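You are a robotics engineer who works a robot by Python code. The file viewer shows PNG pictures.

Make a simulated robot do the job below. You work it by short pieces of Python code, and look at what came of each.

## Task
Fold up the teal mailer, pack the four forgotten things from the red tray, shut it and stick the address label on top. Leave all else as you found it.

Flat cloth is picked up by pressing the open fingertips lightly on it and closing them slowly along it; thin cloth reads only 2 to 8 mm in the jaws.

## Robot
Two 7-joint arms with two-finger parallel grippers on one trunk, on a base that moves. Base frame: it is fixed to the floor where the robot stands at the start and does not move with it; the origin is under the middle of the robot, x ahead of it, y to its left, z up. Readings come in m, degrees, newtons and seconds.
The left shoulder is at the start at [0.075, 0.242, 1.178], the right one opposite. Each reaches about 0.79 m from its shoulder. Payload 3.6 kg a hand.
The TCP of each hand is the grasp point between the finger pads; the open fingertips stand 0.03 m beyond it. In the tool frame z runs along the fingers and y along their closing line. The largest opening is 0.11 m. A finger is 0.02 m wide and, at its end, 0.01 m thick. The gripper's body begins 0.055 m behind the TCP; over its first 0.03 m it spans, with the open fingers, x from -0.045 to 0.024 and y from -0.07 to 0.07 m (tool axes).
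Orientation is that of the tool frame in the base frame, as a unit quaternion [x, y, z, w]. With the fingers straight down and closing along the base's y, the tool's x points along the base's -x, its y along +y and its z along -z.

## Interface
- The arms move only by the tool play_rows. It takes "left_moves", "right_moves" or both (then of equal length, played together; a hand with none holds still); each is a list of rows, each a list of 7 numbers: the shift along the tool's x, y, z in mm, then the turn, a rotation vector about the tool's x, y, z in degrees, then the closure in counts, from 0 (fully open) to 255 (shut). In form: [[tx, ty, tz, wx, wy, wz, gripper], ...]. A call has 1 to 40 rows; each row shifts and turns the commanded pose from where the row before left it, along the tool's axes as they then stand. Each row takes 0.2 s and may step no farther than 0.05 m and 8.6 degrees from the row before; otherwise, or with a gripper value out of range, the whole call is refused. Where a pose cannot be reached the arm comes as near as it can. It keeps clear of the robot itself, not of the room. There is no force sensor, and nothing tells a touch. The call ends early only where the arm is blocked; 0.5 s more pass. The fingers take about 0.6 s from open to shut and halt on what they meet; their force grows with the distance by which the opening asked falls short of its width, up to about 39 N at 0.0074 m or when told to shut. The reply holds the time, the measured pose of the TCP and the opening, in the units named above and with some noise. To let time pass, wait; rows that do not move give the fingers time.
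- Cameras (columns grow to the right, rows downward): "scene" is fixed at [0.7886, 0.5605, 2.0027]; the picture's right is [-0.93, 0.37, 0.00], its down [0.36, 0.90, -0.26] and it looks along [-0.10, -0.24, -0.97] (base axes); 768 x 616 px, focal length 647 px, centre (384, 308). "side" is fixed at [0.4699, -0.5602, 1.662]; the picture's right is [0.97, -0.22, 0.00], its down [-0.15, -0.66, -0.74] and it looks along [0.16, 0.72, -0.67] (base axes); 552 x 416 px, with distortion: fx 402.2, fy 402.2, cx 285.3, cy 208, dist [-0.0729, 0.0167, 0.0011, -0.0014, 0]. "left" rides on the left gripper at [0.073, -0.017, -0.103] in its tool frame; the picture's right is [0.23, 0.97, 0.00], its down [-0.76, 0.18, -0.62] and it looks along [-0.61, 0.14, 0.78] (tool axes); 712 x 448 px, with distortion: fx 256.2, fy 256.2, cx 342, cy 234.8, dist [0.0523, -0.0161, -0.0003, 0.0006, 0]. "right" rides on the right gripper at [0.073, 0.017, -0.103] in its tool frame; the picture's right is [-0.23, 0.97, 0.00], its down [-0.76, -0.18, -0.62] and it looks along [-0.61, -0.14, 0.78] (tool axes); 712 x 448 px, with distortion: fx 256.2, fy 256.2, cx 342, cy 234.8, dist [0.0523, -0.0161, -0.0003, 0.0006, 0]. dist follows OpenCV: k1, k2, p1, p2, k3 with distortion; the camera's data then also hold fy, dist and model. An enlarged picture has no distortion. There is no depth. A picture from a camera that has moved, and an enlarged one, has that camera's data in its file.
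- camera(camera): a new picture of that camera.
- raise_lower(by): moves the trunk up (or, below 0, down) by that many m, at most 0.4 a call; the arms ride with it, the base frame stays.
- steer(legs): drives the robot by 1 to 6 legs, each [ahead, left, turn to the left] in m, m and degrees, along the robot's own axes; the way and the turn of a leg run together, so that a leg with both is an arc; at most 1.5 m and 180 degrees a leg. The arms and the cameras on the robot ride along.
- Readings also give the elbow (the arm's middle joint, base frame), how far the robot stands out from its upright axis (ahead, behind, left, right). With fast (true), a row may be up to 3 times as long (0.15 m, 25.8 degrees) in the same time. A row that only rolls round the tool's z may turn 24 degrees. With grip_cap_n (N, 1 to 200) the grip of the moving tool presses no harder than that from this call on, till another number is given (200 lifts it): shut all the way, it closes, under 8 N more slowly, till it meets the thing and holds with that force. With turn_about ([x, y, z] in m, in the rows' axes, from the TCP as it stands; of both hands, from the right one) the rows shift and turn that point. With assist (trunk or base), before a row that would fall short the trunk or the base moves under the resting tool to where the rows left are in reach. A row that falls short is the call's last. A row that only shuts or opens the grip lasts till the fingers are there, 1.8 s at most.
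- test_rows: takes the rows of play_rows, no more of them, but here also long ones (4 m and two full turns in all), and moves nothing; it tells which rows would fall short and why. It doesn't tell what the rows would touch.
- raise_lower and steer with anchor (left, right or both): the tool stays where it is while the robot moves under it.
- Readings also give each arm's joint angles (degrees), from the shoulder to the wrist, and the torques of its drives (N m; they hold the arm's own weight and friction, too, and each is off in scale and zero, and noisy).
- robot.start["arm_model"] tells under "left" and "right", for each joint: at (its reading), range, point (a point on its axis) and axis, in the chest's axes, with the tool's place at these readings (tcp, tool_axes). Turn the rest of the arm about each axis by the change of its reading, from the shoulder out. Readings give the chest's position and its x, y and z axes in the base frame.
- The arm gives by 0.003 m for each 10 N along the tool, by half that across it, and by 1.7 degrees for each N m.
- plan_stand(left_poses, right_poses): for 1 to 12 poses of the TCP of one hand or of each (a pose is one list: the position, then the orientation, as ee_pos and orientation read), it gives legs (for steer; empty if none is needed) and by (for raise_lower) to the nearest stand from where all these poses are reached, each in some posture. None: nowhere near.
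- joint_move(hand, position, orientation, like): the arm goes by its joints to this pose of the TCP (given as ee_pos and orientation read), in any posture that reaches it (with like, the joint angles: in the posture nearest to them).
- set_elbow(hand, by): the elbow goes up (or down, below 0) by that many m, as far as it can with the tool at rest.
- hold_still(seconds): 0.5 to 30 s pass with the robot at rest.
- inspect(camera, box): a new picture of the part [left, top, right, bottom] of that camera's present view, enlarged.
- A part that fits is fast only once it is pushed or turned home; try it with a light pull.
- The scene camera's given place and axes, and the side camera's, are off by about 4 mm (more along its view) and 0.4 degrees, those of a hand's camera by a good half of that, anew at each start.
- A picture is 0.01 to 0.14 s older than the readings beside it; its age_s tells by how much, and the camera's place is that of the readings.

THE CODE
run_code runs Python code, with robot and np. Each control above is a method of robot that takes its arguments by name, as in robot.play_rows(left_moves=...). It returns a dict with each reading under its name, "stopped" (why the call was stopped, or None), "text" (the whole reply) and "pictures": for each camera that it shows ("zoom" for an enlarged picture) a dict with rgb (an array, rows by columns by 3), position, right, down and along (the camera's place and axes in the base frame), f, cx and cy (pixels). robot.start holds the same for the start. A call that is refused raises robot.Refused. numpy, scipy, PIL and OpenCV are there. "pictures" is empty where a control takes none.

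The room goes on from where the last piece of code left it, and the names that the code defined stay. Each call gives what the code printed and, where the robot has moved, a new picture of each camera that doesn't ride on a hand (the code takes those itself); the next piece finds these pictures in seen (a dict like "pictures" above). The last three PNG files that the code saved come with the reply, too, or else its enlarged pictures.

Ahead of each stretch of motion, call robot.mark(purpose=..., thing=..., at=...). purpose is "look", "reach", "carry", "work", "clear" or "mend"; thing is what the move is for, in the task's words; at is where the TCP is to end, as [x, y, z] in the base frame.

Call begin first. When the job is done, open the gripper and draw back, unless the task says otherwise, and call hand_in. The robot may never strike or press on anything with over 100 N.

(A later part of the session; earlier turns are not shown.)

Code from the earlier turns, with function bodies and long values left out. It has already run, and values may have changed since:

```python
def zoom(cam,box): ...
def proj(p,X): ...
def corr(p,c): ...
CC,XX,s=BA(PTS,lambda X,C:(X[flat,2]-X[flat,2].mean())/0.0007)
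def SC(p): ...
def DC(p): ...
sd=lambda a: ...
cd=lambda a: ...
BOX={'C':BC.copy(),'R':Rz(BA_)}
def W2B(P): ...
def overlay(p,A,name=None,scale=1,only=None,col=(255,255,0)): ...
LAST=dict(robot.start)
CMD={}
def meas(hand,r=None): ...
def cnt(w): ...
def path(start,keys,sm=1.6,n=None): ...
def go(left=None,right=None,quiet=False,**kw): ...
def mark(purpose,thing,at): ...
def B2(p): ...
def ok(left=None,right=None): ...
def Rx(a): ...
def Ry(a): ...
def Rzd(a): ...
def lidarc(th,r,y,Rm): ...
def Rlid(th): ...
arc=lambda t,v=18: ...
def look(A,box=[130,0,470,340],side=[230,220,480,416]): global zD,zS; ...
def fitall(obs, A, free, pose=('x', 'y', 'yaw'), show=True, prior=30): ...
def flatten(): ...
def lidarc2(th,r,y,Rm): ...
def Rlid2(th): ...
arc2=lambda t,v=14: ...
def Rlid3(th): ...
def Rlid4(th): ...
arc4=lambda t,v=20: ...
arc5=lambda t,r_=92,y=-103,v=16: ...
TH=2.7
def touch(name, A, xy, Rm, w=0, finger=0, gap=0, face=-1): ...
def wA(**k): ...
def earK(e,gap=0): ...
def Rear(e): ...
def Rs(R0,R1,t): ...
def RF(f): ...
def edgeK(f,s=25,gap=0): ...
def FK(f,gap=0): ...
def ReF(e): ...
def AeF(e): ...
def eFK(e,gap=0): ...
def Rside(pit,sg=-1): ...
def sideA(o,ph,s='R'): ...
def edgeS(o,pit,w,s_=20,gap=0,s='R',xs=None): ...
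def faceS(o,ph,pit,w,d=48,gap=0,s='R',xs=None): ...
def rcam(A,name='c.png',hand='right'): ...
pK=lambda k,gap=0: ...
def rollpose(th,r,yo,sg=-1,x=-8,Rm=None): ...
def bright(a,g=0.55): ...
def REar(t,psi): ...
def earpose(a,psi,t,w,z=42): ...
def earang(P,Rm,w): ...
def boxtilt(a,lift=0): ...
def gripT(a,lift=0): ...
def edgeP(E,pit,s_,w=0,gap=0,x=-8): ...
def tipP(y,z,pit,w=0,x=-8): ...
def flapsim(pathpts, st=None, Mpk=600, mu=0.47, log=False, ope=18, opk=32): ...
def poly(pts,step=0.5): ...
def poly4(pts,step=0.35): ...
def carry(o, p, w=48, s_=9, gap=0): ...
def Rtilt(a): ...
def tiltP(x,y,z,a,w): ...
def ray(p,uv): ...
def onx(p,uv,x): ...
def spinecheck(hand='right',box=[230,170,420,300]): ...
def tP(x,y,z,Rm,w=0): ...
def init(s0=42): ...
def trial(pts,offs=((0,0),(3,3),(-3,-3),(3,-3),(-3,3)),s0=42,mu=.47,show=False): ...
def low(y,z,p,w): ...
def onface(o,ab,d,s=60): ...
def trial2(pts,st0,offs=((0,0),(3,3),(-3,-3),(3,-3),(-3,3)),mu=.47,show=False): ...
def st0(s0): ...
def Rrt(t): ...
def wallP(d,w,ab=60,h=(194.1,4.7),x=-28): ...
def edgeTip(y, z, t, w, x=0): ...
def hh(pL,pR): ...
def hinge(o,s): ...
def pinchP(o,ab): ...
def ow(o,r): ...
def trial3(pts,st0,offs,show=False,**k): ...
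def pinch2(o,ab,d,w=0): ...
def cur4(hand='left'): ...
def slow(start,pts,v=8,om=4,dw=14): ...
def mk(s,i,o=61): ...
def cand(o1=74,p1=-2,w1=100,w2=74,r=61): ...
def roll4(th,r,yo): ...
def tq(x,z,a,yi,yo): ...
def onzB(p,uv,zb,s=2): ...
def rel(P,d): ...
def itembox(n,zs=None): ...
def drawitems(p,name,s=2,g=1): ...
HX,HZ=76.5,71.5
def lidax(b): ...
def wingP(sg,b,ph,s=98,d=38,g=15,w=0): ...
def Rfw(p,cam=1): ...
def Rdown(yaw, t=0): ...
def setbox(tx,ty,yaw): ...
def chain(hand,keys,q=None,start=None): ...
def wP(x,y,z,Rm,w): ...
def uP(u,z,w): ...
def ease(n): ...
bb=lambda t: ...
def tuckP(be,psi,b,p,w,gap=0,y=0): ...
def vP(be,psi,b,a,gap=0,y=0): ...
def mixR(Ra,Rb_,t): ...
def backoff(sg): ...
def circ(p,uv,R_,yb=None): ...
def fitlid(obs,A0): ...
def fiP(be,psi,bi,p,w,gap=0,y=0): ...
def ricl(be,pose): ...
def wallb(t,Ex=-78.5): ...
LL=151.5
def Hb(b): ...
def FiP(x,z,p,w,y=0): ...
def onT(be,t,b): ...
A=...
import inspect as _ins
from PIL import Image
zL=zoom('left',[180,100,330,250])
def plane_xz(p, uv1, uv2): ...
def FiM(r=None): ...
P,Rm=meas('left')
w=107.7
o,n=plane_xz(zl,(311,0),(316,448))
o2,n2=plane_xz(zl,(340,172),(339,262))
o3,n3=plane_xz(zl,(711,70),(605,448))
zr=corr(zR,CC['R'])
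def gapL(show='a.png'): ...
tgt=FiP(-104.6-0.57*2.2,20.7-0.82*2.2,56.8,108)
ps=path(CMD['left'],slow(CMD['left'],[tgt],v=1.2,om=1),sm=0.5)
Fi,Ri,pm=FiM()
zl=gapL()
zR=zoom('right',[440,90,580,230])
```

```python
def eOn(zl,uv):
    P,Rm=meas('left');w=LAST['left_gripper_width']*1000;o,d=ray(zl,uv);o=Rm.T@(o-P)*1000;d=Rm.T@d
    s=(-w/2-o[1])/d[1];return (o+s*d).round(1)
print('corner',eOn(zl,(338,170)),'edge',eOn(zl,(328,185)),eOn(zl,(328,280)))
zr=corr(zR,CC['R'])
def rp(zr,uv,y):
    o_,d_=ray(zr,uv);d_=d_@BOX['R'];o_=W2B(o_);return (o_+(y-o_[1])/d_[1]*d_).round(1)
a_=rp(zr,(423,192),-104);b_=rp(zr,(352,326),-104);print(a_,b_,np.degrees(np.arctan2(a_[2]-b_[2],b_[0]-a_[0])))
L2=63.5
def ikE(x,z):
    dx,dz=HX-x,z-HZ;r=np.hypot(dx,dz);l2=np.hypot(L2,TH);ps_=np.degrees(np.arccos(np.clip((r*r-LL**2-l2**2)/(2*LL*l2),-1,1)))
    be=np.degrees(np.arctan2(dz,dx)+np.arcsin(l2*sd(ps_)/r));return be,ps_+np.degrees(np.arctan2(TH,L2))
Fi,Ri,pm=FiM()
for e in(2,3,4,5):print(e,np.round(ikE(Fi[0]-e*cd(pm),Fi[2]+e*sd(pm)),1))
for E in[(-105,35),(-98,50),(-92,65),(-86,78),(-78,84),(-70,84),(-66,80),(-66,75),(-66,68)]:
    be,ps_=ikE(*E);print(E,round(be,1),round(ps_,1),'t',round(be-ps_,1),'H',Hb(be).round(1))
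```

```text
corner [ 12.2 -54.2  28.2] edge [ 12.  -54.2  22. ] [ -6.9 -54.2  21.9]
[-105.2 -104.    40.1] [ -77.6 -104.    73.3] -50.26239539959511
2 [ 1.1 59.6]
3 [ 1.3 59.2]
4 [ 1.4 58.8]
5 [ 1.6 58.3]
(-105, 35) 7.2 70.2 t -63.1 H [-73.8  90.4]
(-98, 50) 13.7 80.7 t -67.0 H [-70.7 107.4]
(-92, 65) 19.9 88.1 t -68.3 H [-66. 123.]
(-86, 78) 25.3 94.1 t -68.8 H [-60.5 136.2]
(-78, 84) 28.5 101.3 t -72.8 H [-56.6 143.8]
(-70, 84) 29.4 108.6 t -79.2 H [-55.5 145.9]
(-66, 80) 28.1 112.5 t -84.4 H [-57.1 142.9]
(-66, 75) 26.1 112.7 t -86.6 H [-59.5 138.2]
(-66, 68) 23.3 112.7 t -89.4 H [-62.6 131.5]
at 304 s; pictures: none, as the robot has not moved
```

```python
def EP(x,z,p,w,e=6.5,y=0): return FiP(x+e*cd(p),z-e*sd(p),p,w,y)
pts=[(-103,37,56.5,108),(-96,52,60,108),(-90,66,65,108)]
for x,z,p,w in pts:
    be,ps_=ikE(x-2,z);print(round(be,1),round(ps_,1),ricl(be,EP(x-2,z,p,w)))
keys=[EP(*q) for q in pts]
ps=path(CMD['left'],slow(CMD['left'],keys,v=5,om=2.5),sm=1.5)
if ok(left=ps):
    mark('work','lid of the mailer',keys[-1][0]);r=go(left=ps)
    Fi,Ri,pm=FiM();print(Fi.round(1),Ri.round(1),pm)
    zl=gapL();Image.fromarray(zoom('side',[220,200,400,370])['rgb']).save('b.png')
    pL=robot.camera(camera='left')['pictures']['left'];Image.fromarray(pL['rgb']).resize((1424,896)).save('c.png')
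```

```text
7.9 70.7 4.8
14.4 80.9 5.9
20.2 88.2 6.0
left 11 rows: every row is in reach | own (array([  91.,   14.,  -99.,  104.,   86., -101.,   37.]), array([ 0. ,  0. , 22.9,  6.2]))
t 307.1 rows 11
left B [-55.5  -0.6 110.4] err mm [-4.5 -0.6  0.3] deg [0.4 0.4 0. ] w 108.5 q [114, 5, -123, 104, 90, -72, 38]
right B [  14.5 -128.4   99.5] err mm [-0.5  0.3  9.4] deg [ 0.7 -0.   0.1] w 89.6 q [106, 25, -119, 82, 127, -68, -22]
[-92.4  -0.3  60.5] [  6.3  -0.5 105.7] 65.40777118900236
at 307 s; pictures: scene, side, a.png, b.png, c.png
```

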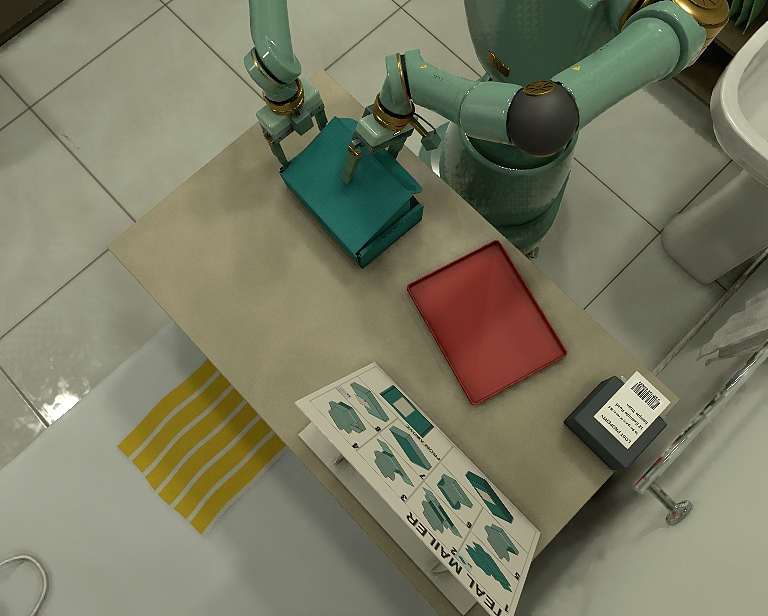

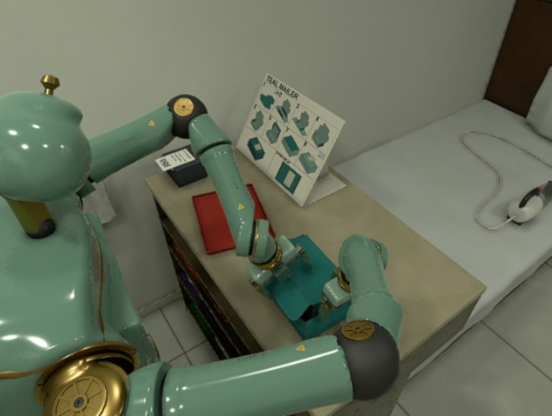

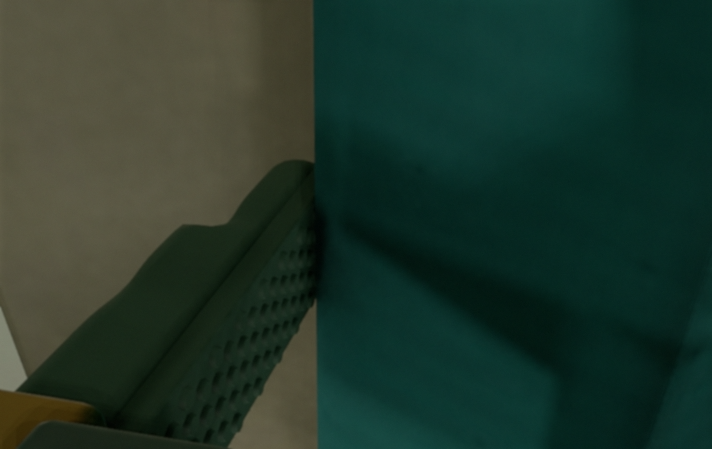

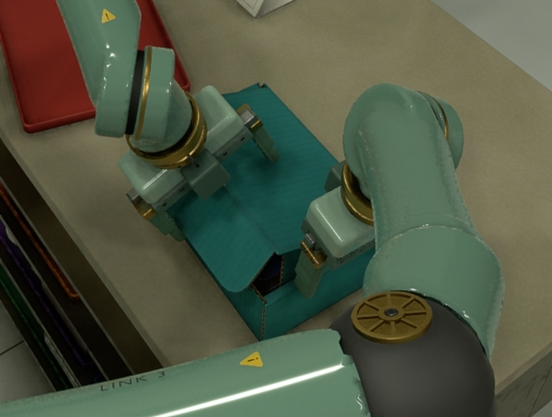

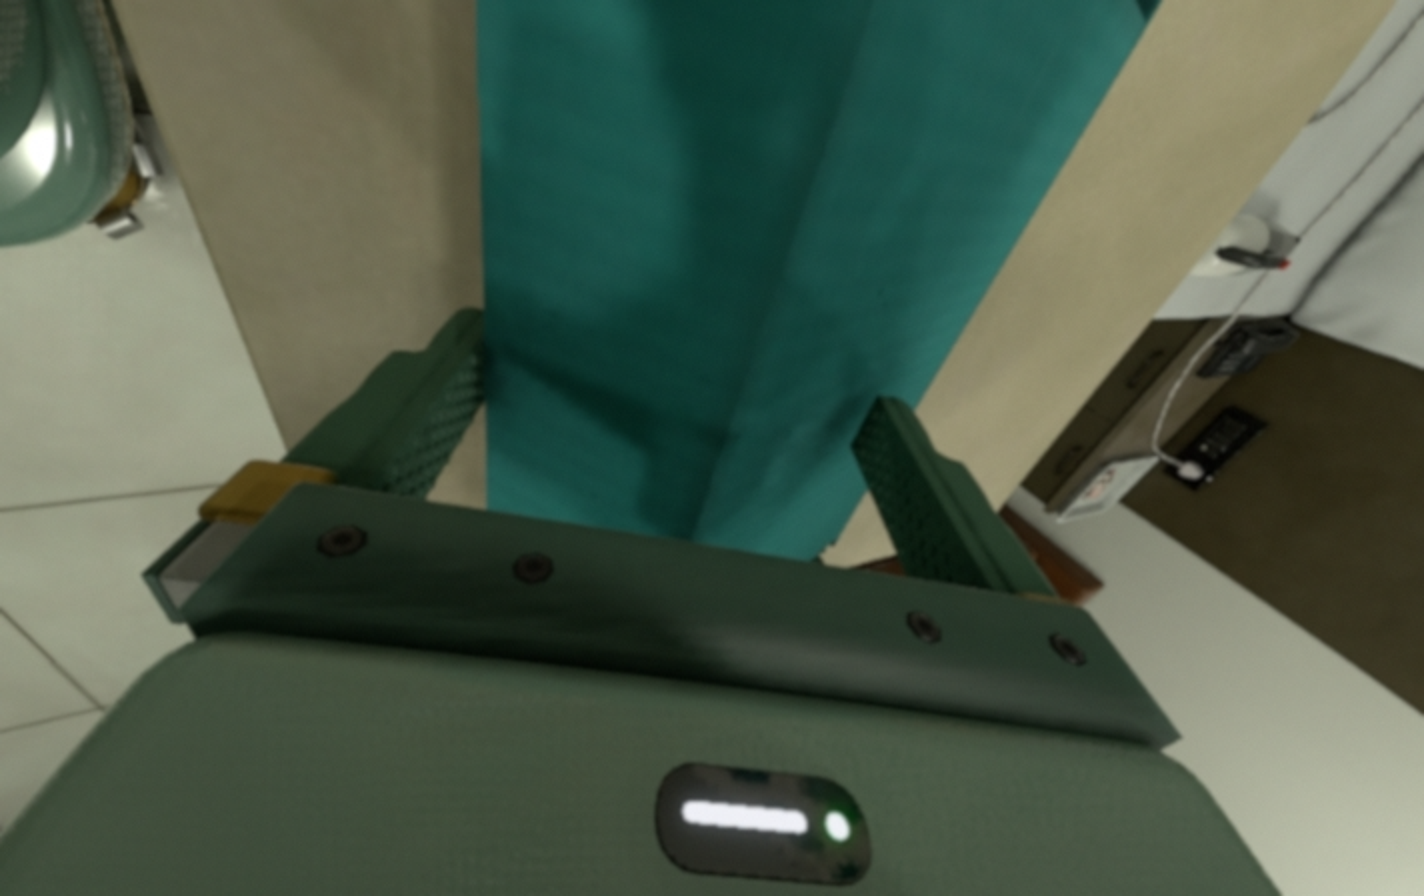

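```python
print('edge',eOn(zl,(315,215)),eOn(zl,(316,295)))
A.update(lid=90.5-21,tuck=86)
zR=zoom('right',[400,80,640,300]);zr=corr(zR,CC['R']);overlay(zr,A,'a.png',2,only=['lid','tuck','F','wR','sR','oR'])
zD=DC(zoom('side',[240,250,350,350]));overlay(zD,A,'b.png',2,only=['lid','tuck','F','wR','sR','oR'])
zS=SC(zoom('scene',[260,90,450,280]));overlay(zS,A,'c.png',2,only=['lid','tuck','F','wL','sL','oL'])
```

```text
edge [  8.4 -54.2  18.7] [ -7.9 -54.2  18.8]
at 307 s; pictures: a.png, b.png, c.png
```

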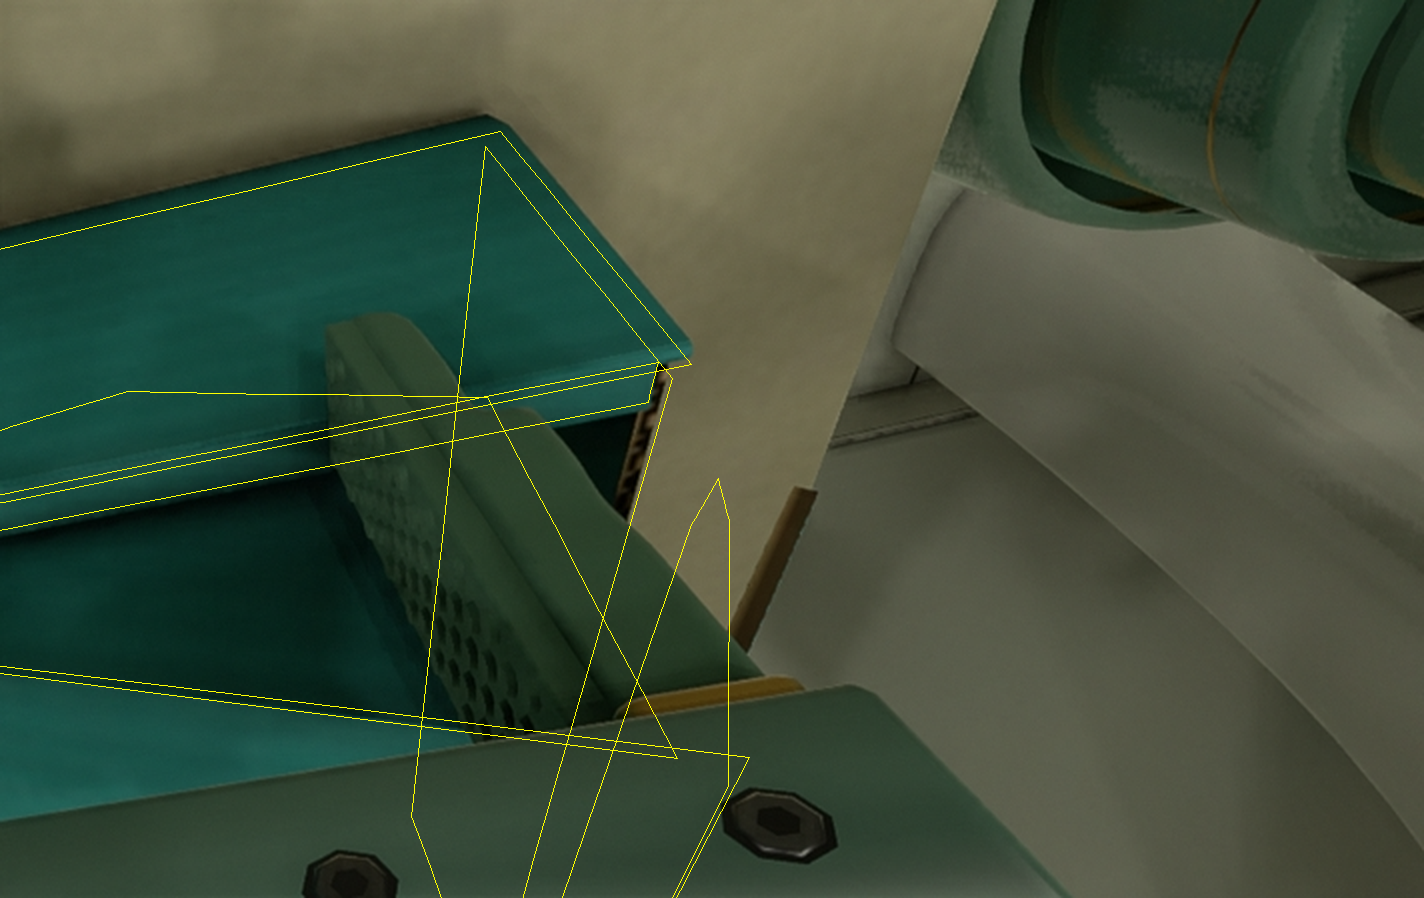

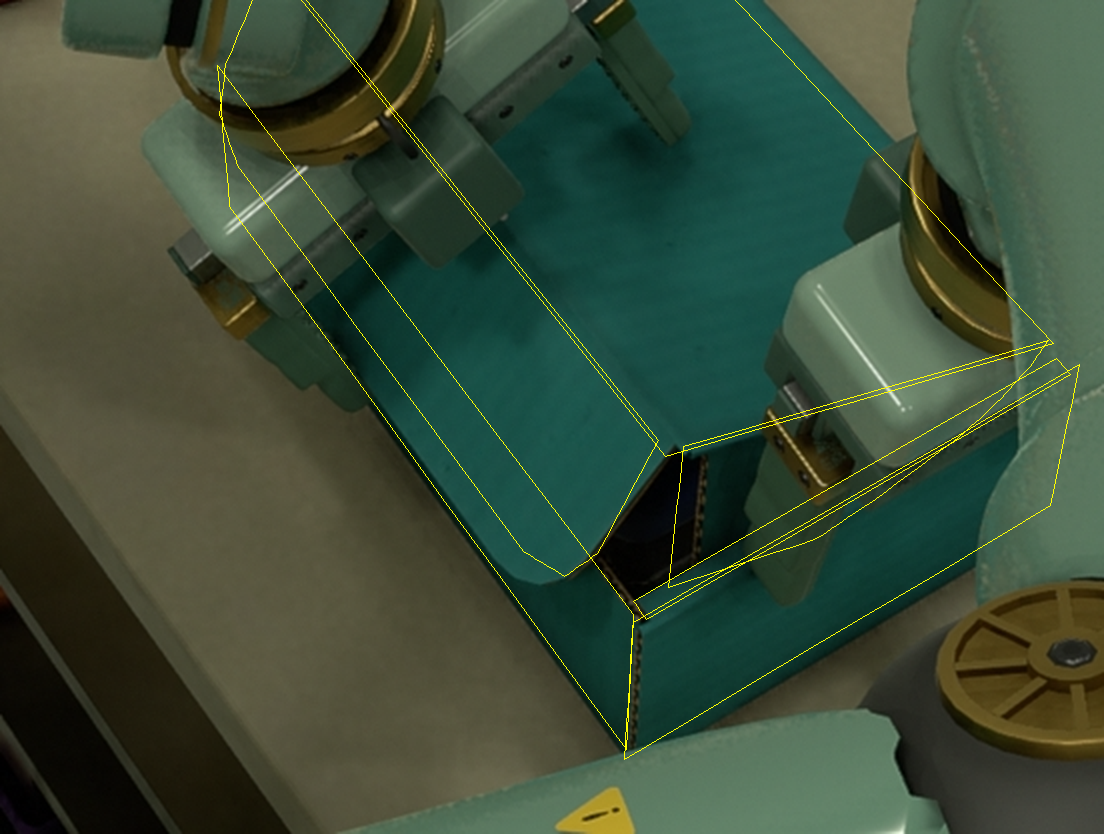

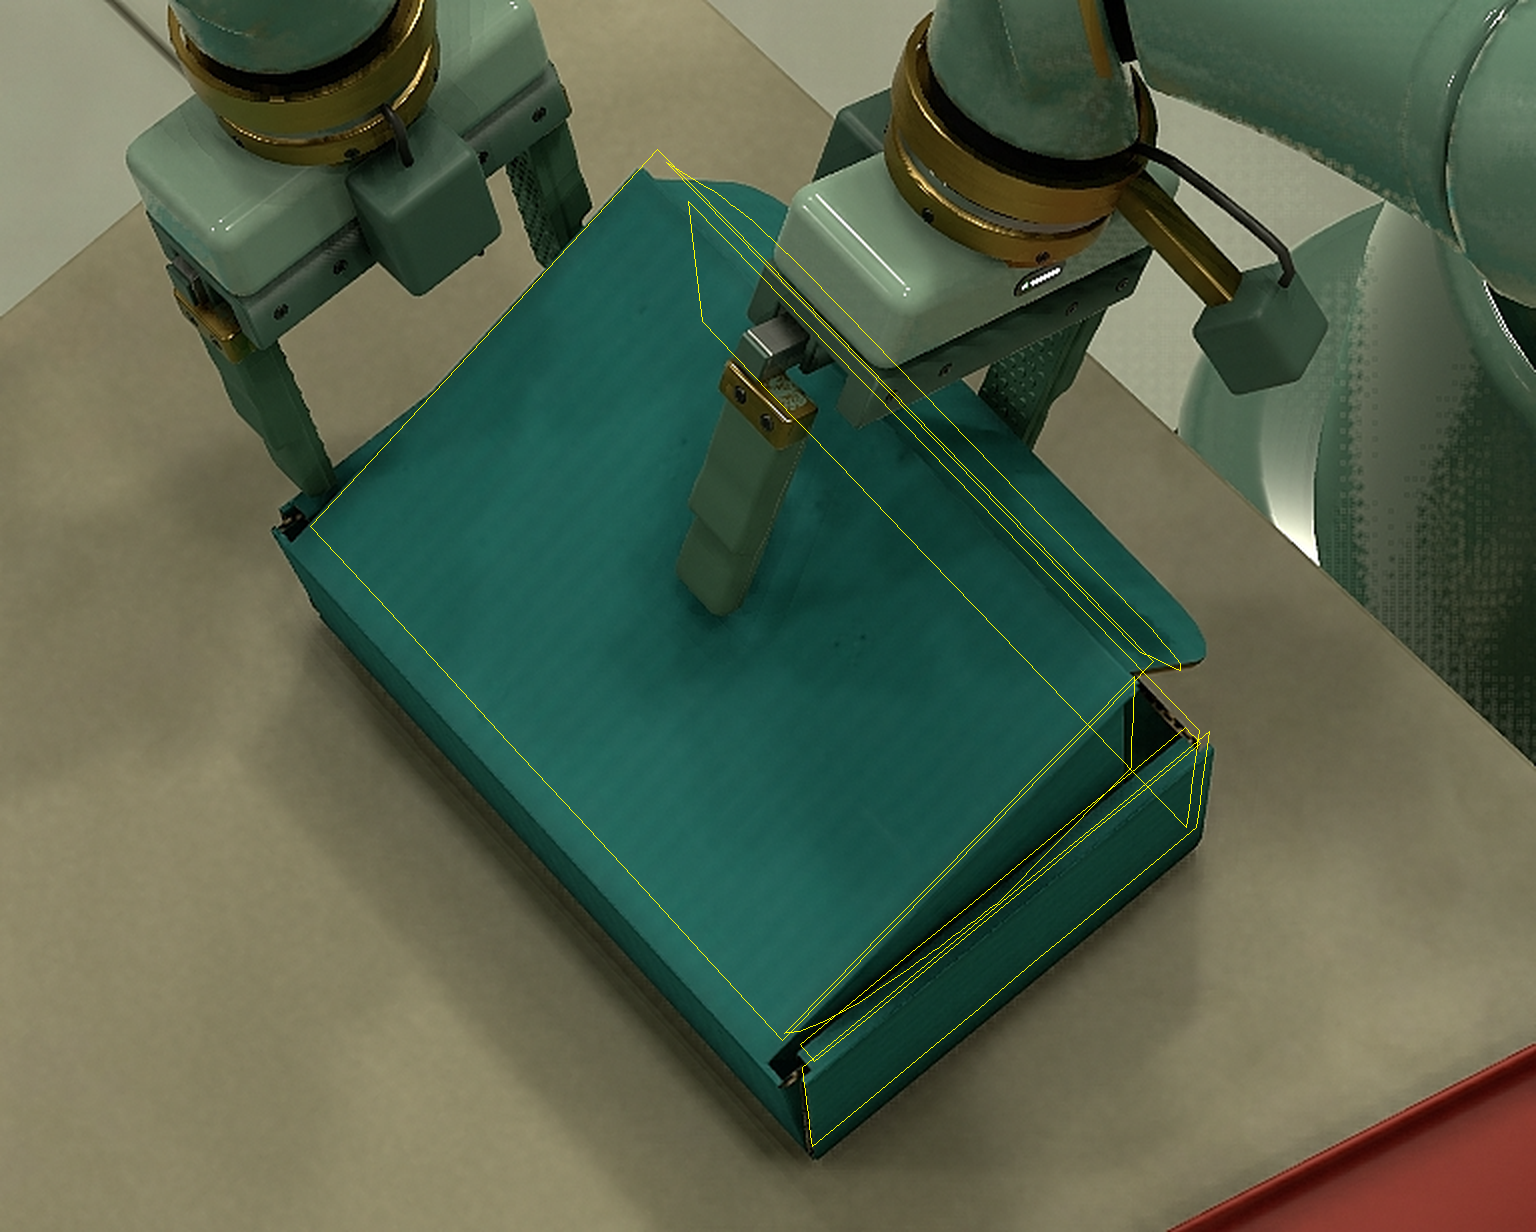

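```python
pts=[(-81,72,70,108),(-73,79,75,108),(-62.5,78,78,108)]
keys=[FiP(*q) for q in pts]
ps=path(CMD['left'],slow(CMD['left'],keys,v=6,om=2.5),sm=1.5)
if ok(left=ps):
    mark('work','tuck flap of the mailer',keys[-1][0]);r=go(left=ps)
    Fi,Ri,pm=FiM();print(Fi.round(1),Ri.round(1),pm)
    zl=gapL()
    A.update(lid=90.5-30,tuck=106)
    zD=DC(zoom('side',[240,235,360,350]));overlay(zD,A,'b.png',2,only=['lid','tuck','F','wR','sR','oR'])
    zS=SC(zoom('scene',[260,90,450,280]));overlay(zS,A,'c.png',2,only=['lid','tuck','F','wL','sL','oL'])
```

```text
left 9 rows: every row is in reach | own (array([ 94.,  11., -97.,  88., 102., -96.,  19.]), array([ 0. ,  0. , 28. ,  4.8]))
t 309.2 rows 9
left B [-19.3   0.2 119.3] err mm [-3.4  0.2  0.7] deg [ 0.4 -0.3 -0.2] w 106.4 q [110, 6, -118, 89, 110, -74, 14]
right B [  14.5 -128.3   99.5] err mm [-0.5  0.4  9.4] deg [ 0.6 -0.1  0.1] w 89.6 q [106, 25, -119, 82, 127, -68, -22]
[-64.8   0.7  78.6] [ 39.1   0.2 101.4] 77.65013058149175
at 309 s; pictures: scene, side, a.png, b.png, c.png
```

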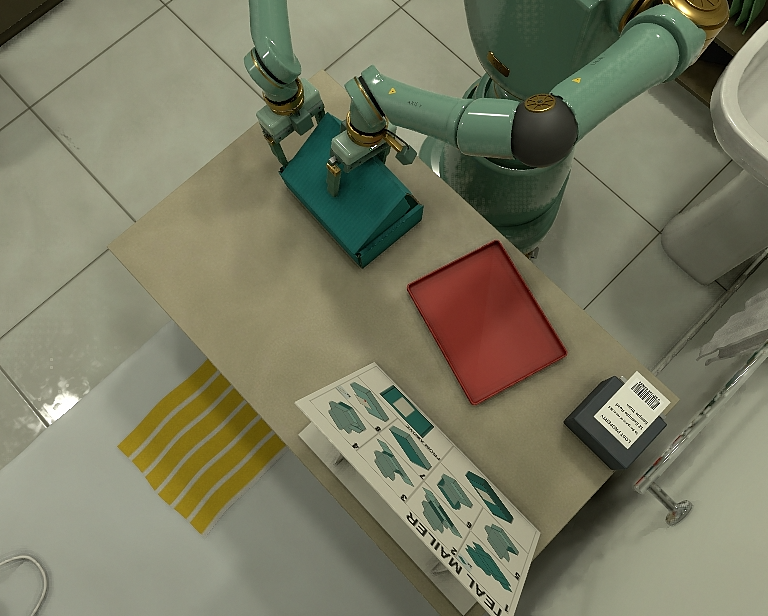

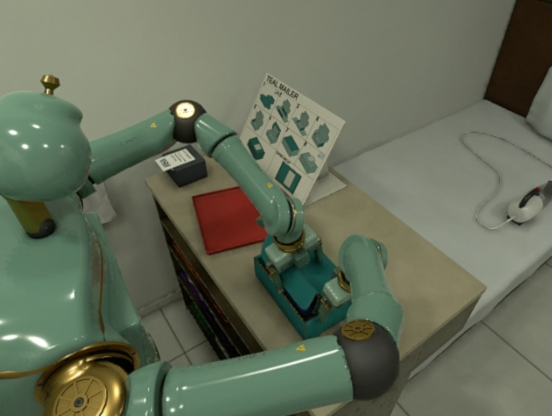

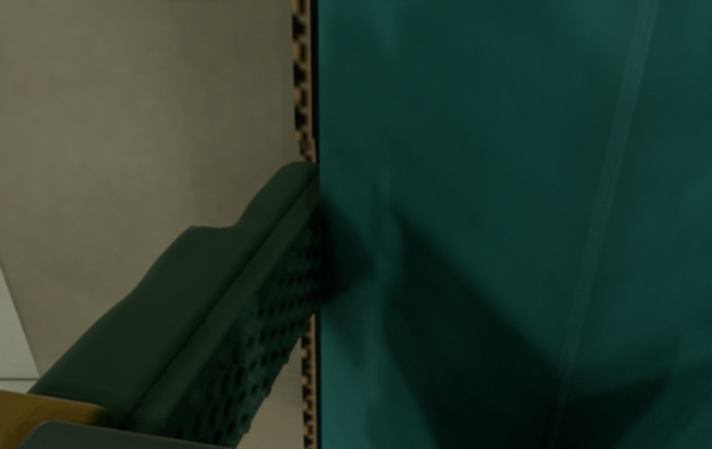

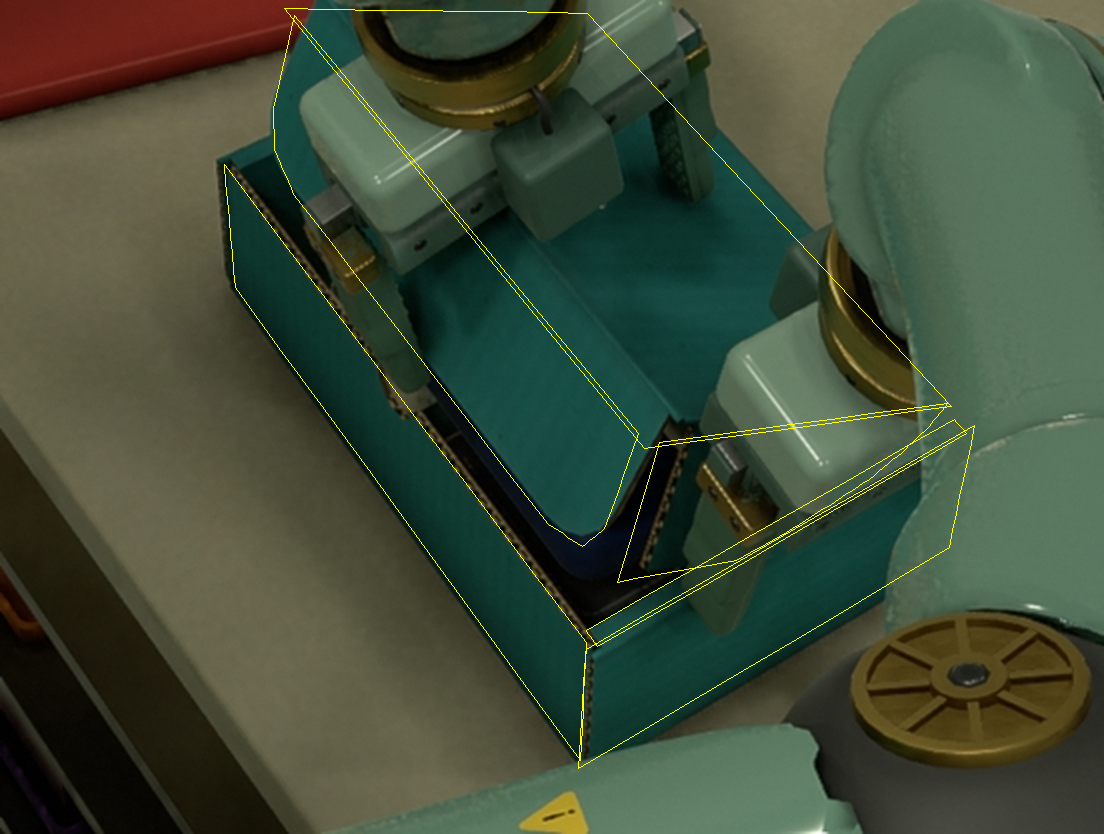

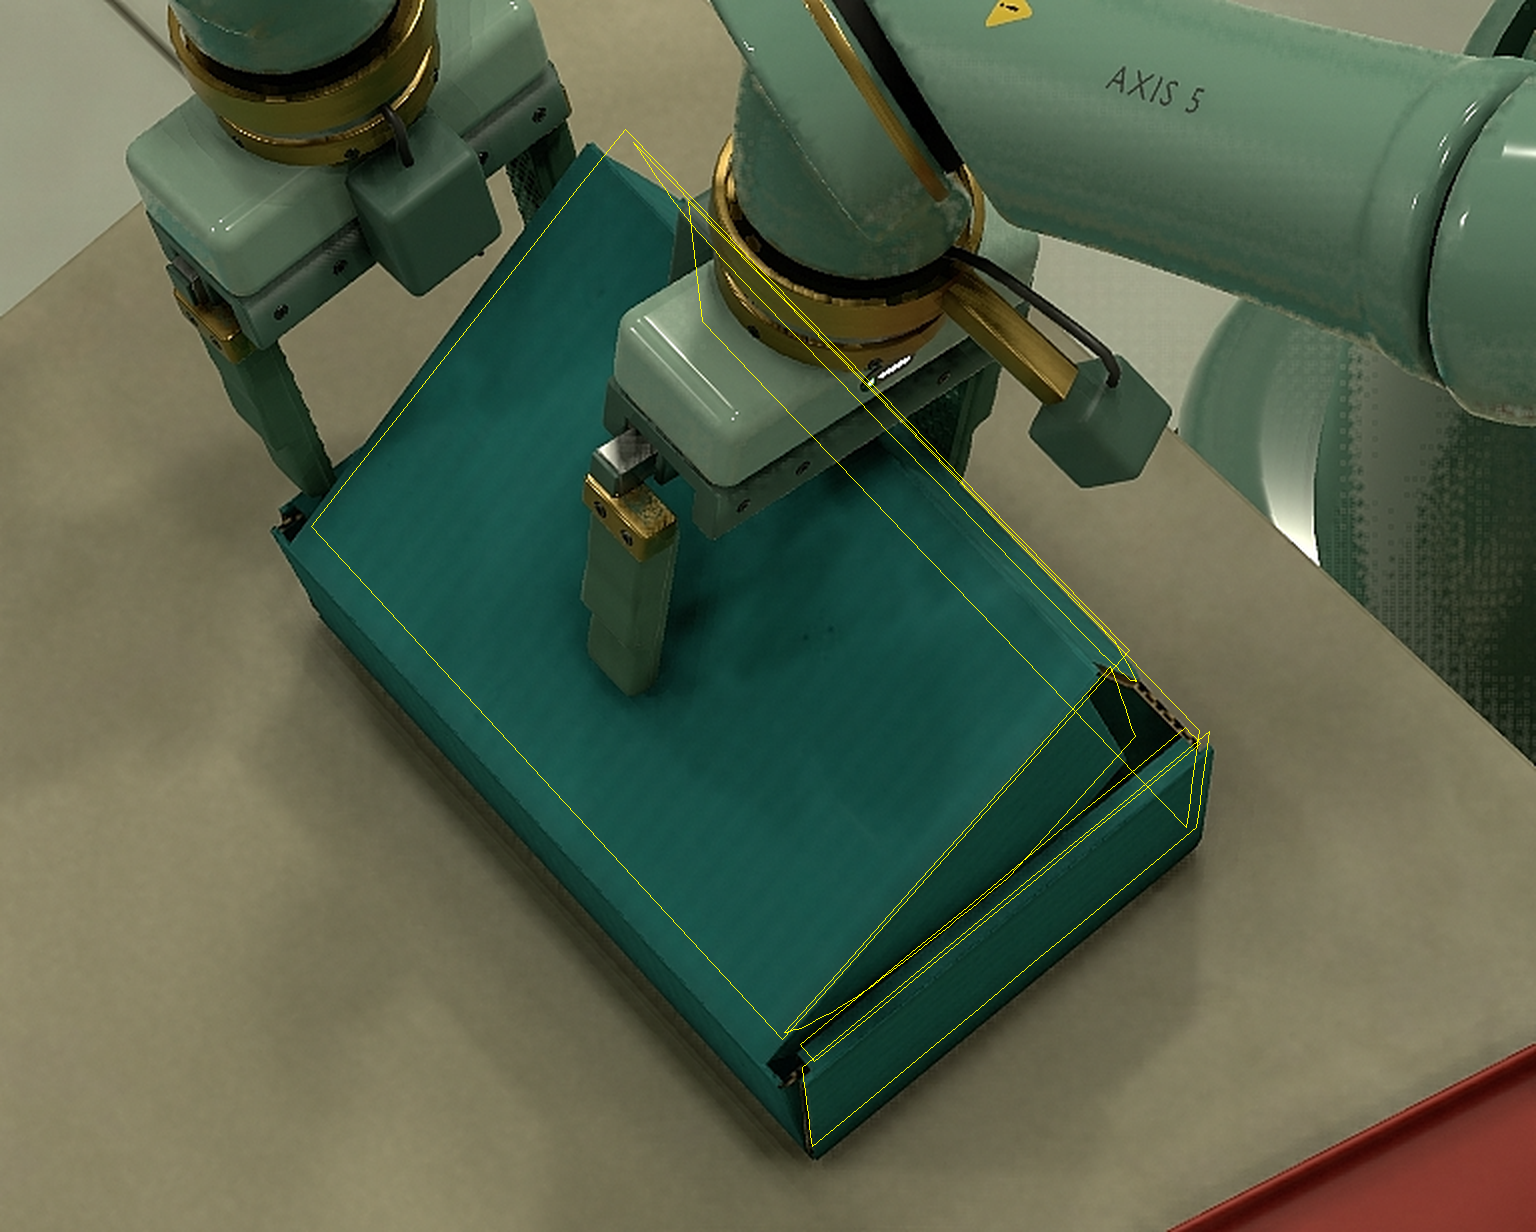

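```python
print('edge',eOn(zl,(319,215)),eOn(zl,(321,295)))
def rz(p,uv,z):
    o_,d_=ray(p,uv);d_=d_@BOX['R'];o_=W2B(o_);return (o_+(z-o_[2])/d_[2]*d_).round(1)
for uv in[(293,5),(311,5),(295,130),(313,135),(303,440),(317,440)]:print(uv,rz(zl,uv,71))
P,Rm=meas('left');w=LAST['left_gripper_width']*1000;print('E',W2B(P+Rm@np.array([0,-w/2,18.7])/1000).round(1))
# side camera: wall top corners, lid corner, flap
zD=DC(zoom('side',[255,270,335,345]));Image.fromarray(zD['rgb']).resize((zD['rgb'].shape[1]*2,zD['rgb'].shape[0]*2),Image.LANCZOS).save('a.png');print(zD['rgb'].shape)
zR=zoom('right',[400,80,640,300]);zr=corr(zR,CC['R']);A.update(lid=90.5-33,tuck=107);overlay(zr,A,'b.png',2,only=['lid','tuck','F','wR','sR','oR'])
pL=corr(robot.camera(camera='left')['pictures']['left'],CC['L']);overlay(pL,A,'c.png',2,only=['lid','tuck','F','K'])
```

```text
edge [ 11.9 -53.2  10.9] [ -3.9 -53.2  11.8]
(293, 5) [-74.5  36.4  71. ]
(311, 5) [-71.8  36.9  71. ]
(295, 130) [-74.8  15.3  71. ]
(313, 135) [-71.7  14.8  71. ]
(303, 440) [-74.8 -61.   71. ]
(317, 440) [-71.7 -60.9  71. ]
E [-67.2   0.6  89.7]
(417, 552, 3)
at 309 s; pictures: a.png, b.png, c.png
```

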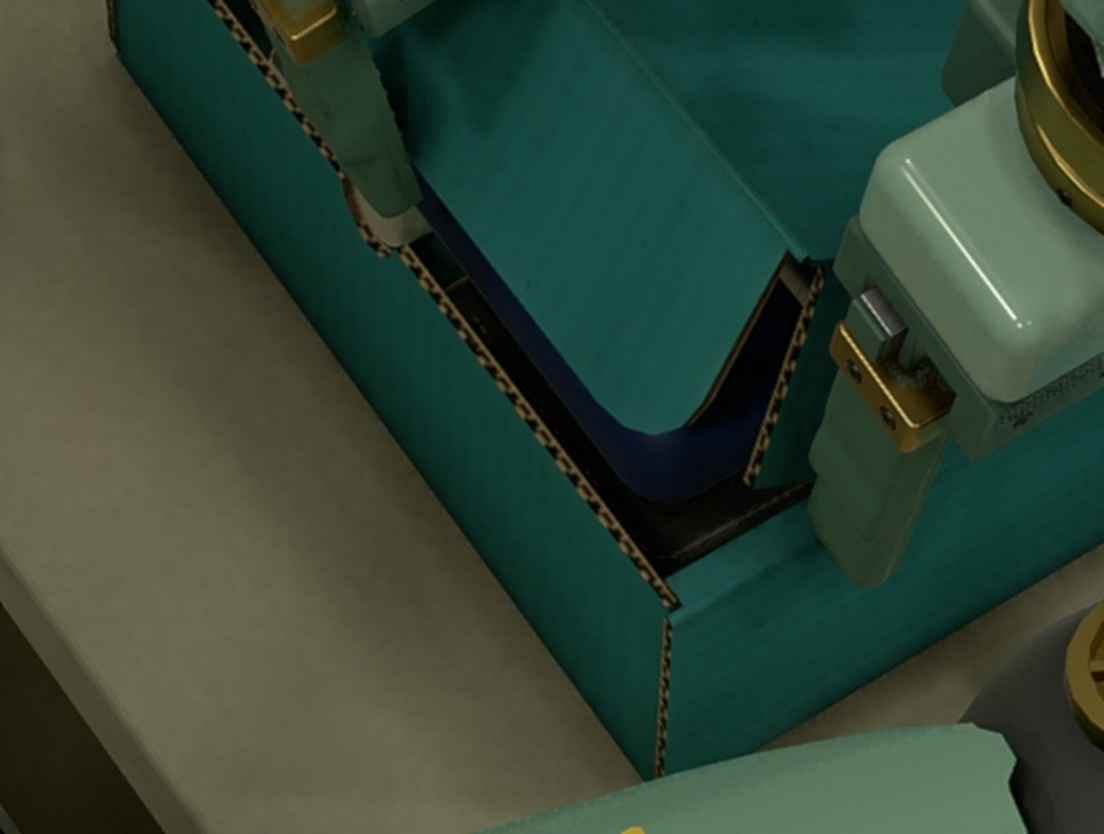

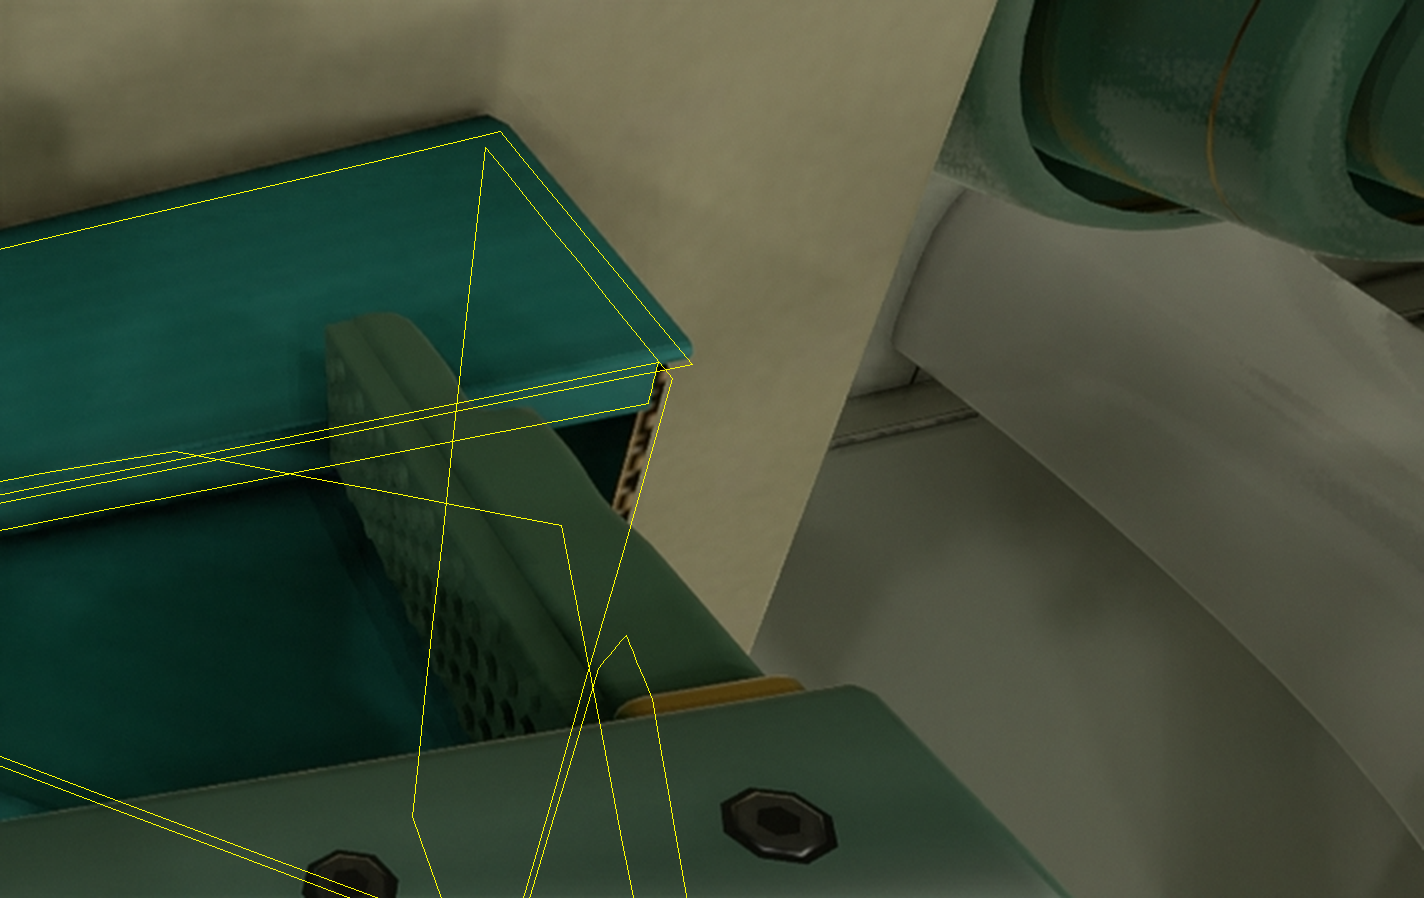

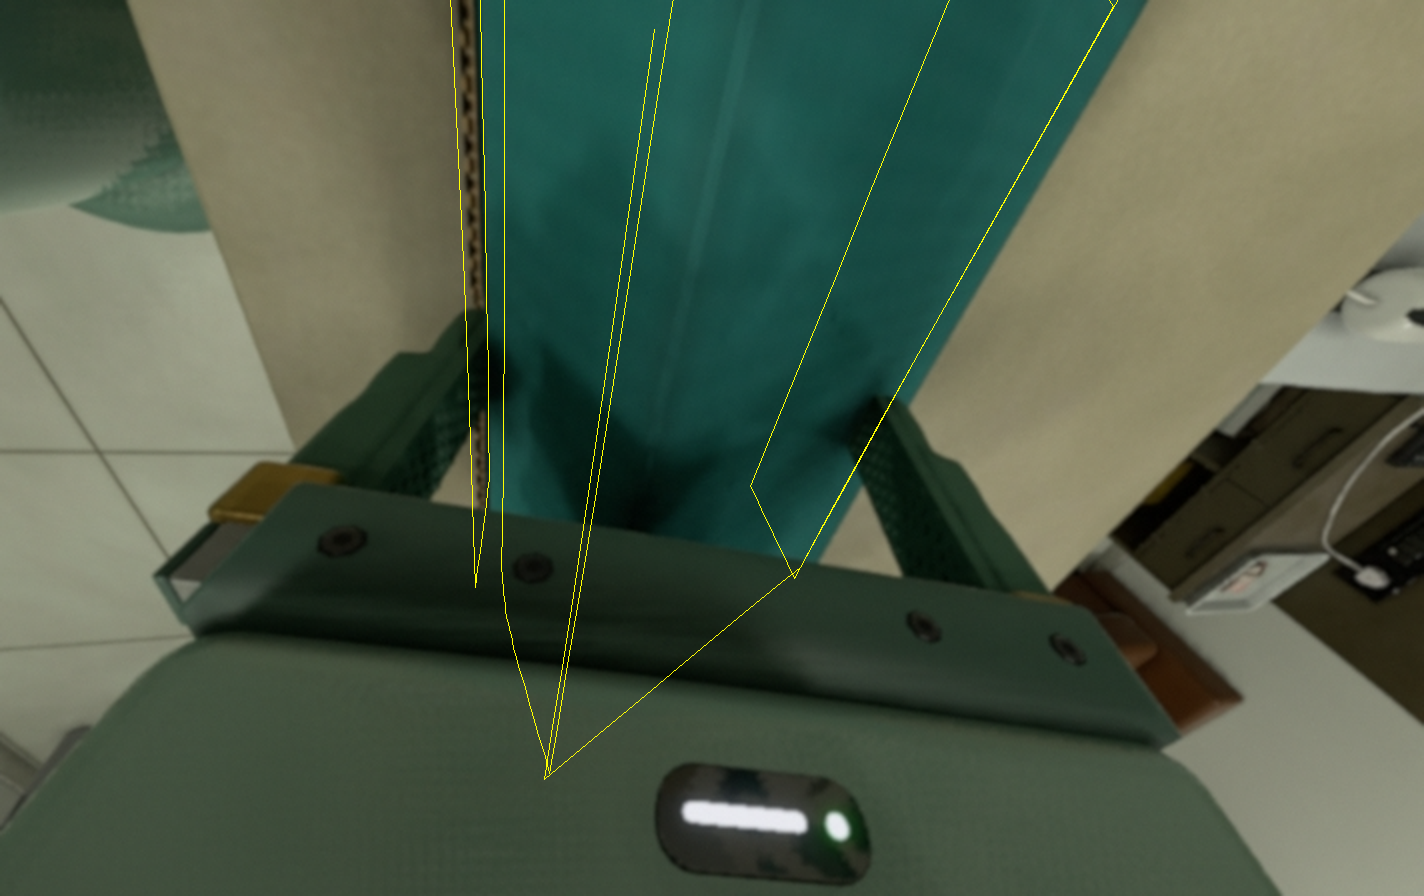

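```python
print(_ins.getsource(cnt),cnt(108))
z1=zoom('left',[200,140,290,215]);Image.fromarray(np.clip(z1['rgb'].astype(float)*2.2,0,255).astype('uint8')).resize((1424,898),Image.LANCZOS).save('a.png')
z2=zoom('left',[390,170,490,260]);Image.fromarray(np.clip(z2['rgb'].astype(float)*2.2,0,255).astype('uint8')).resize((1424,898),Image.LANCZOS).save('b.png')
z3=zoom('side',[265,245,335,305]);Image.fromarray(np.clip(z3['rgb'].astype(float)*1.8,0,255).astype('uint8')).resize((1104,834),Image.LANCZOS).save('c.png')
r_=robot.camera(camera='left');print({k:v for k,v in r_.items() if 'width' in k or 'torq' in k})
print(LAST['left_joint torques'])
```

```text
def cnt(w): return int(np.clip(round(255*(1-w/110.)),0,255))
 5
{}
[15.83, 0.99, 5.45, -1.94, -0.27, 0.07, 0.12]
at 309 s; pictures: a.png, b.png, c.png
```

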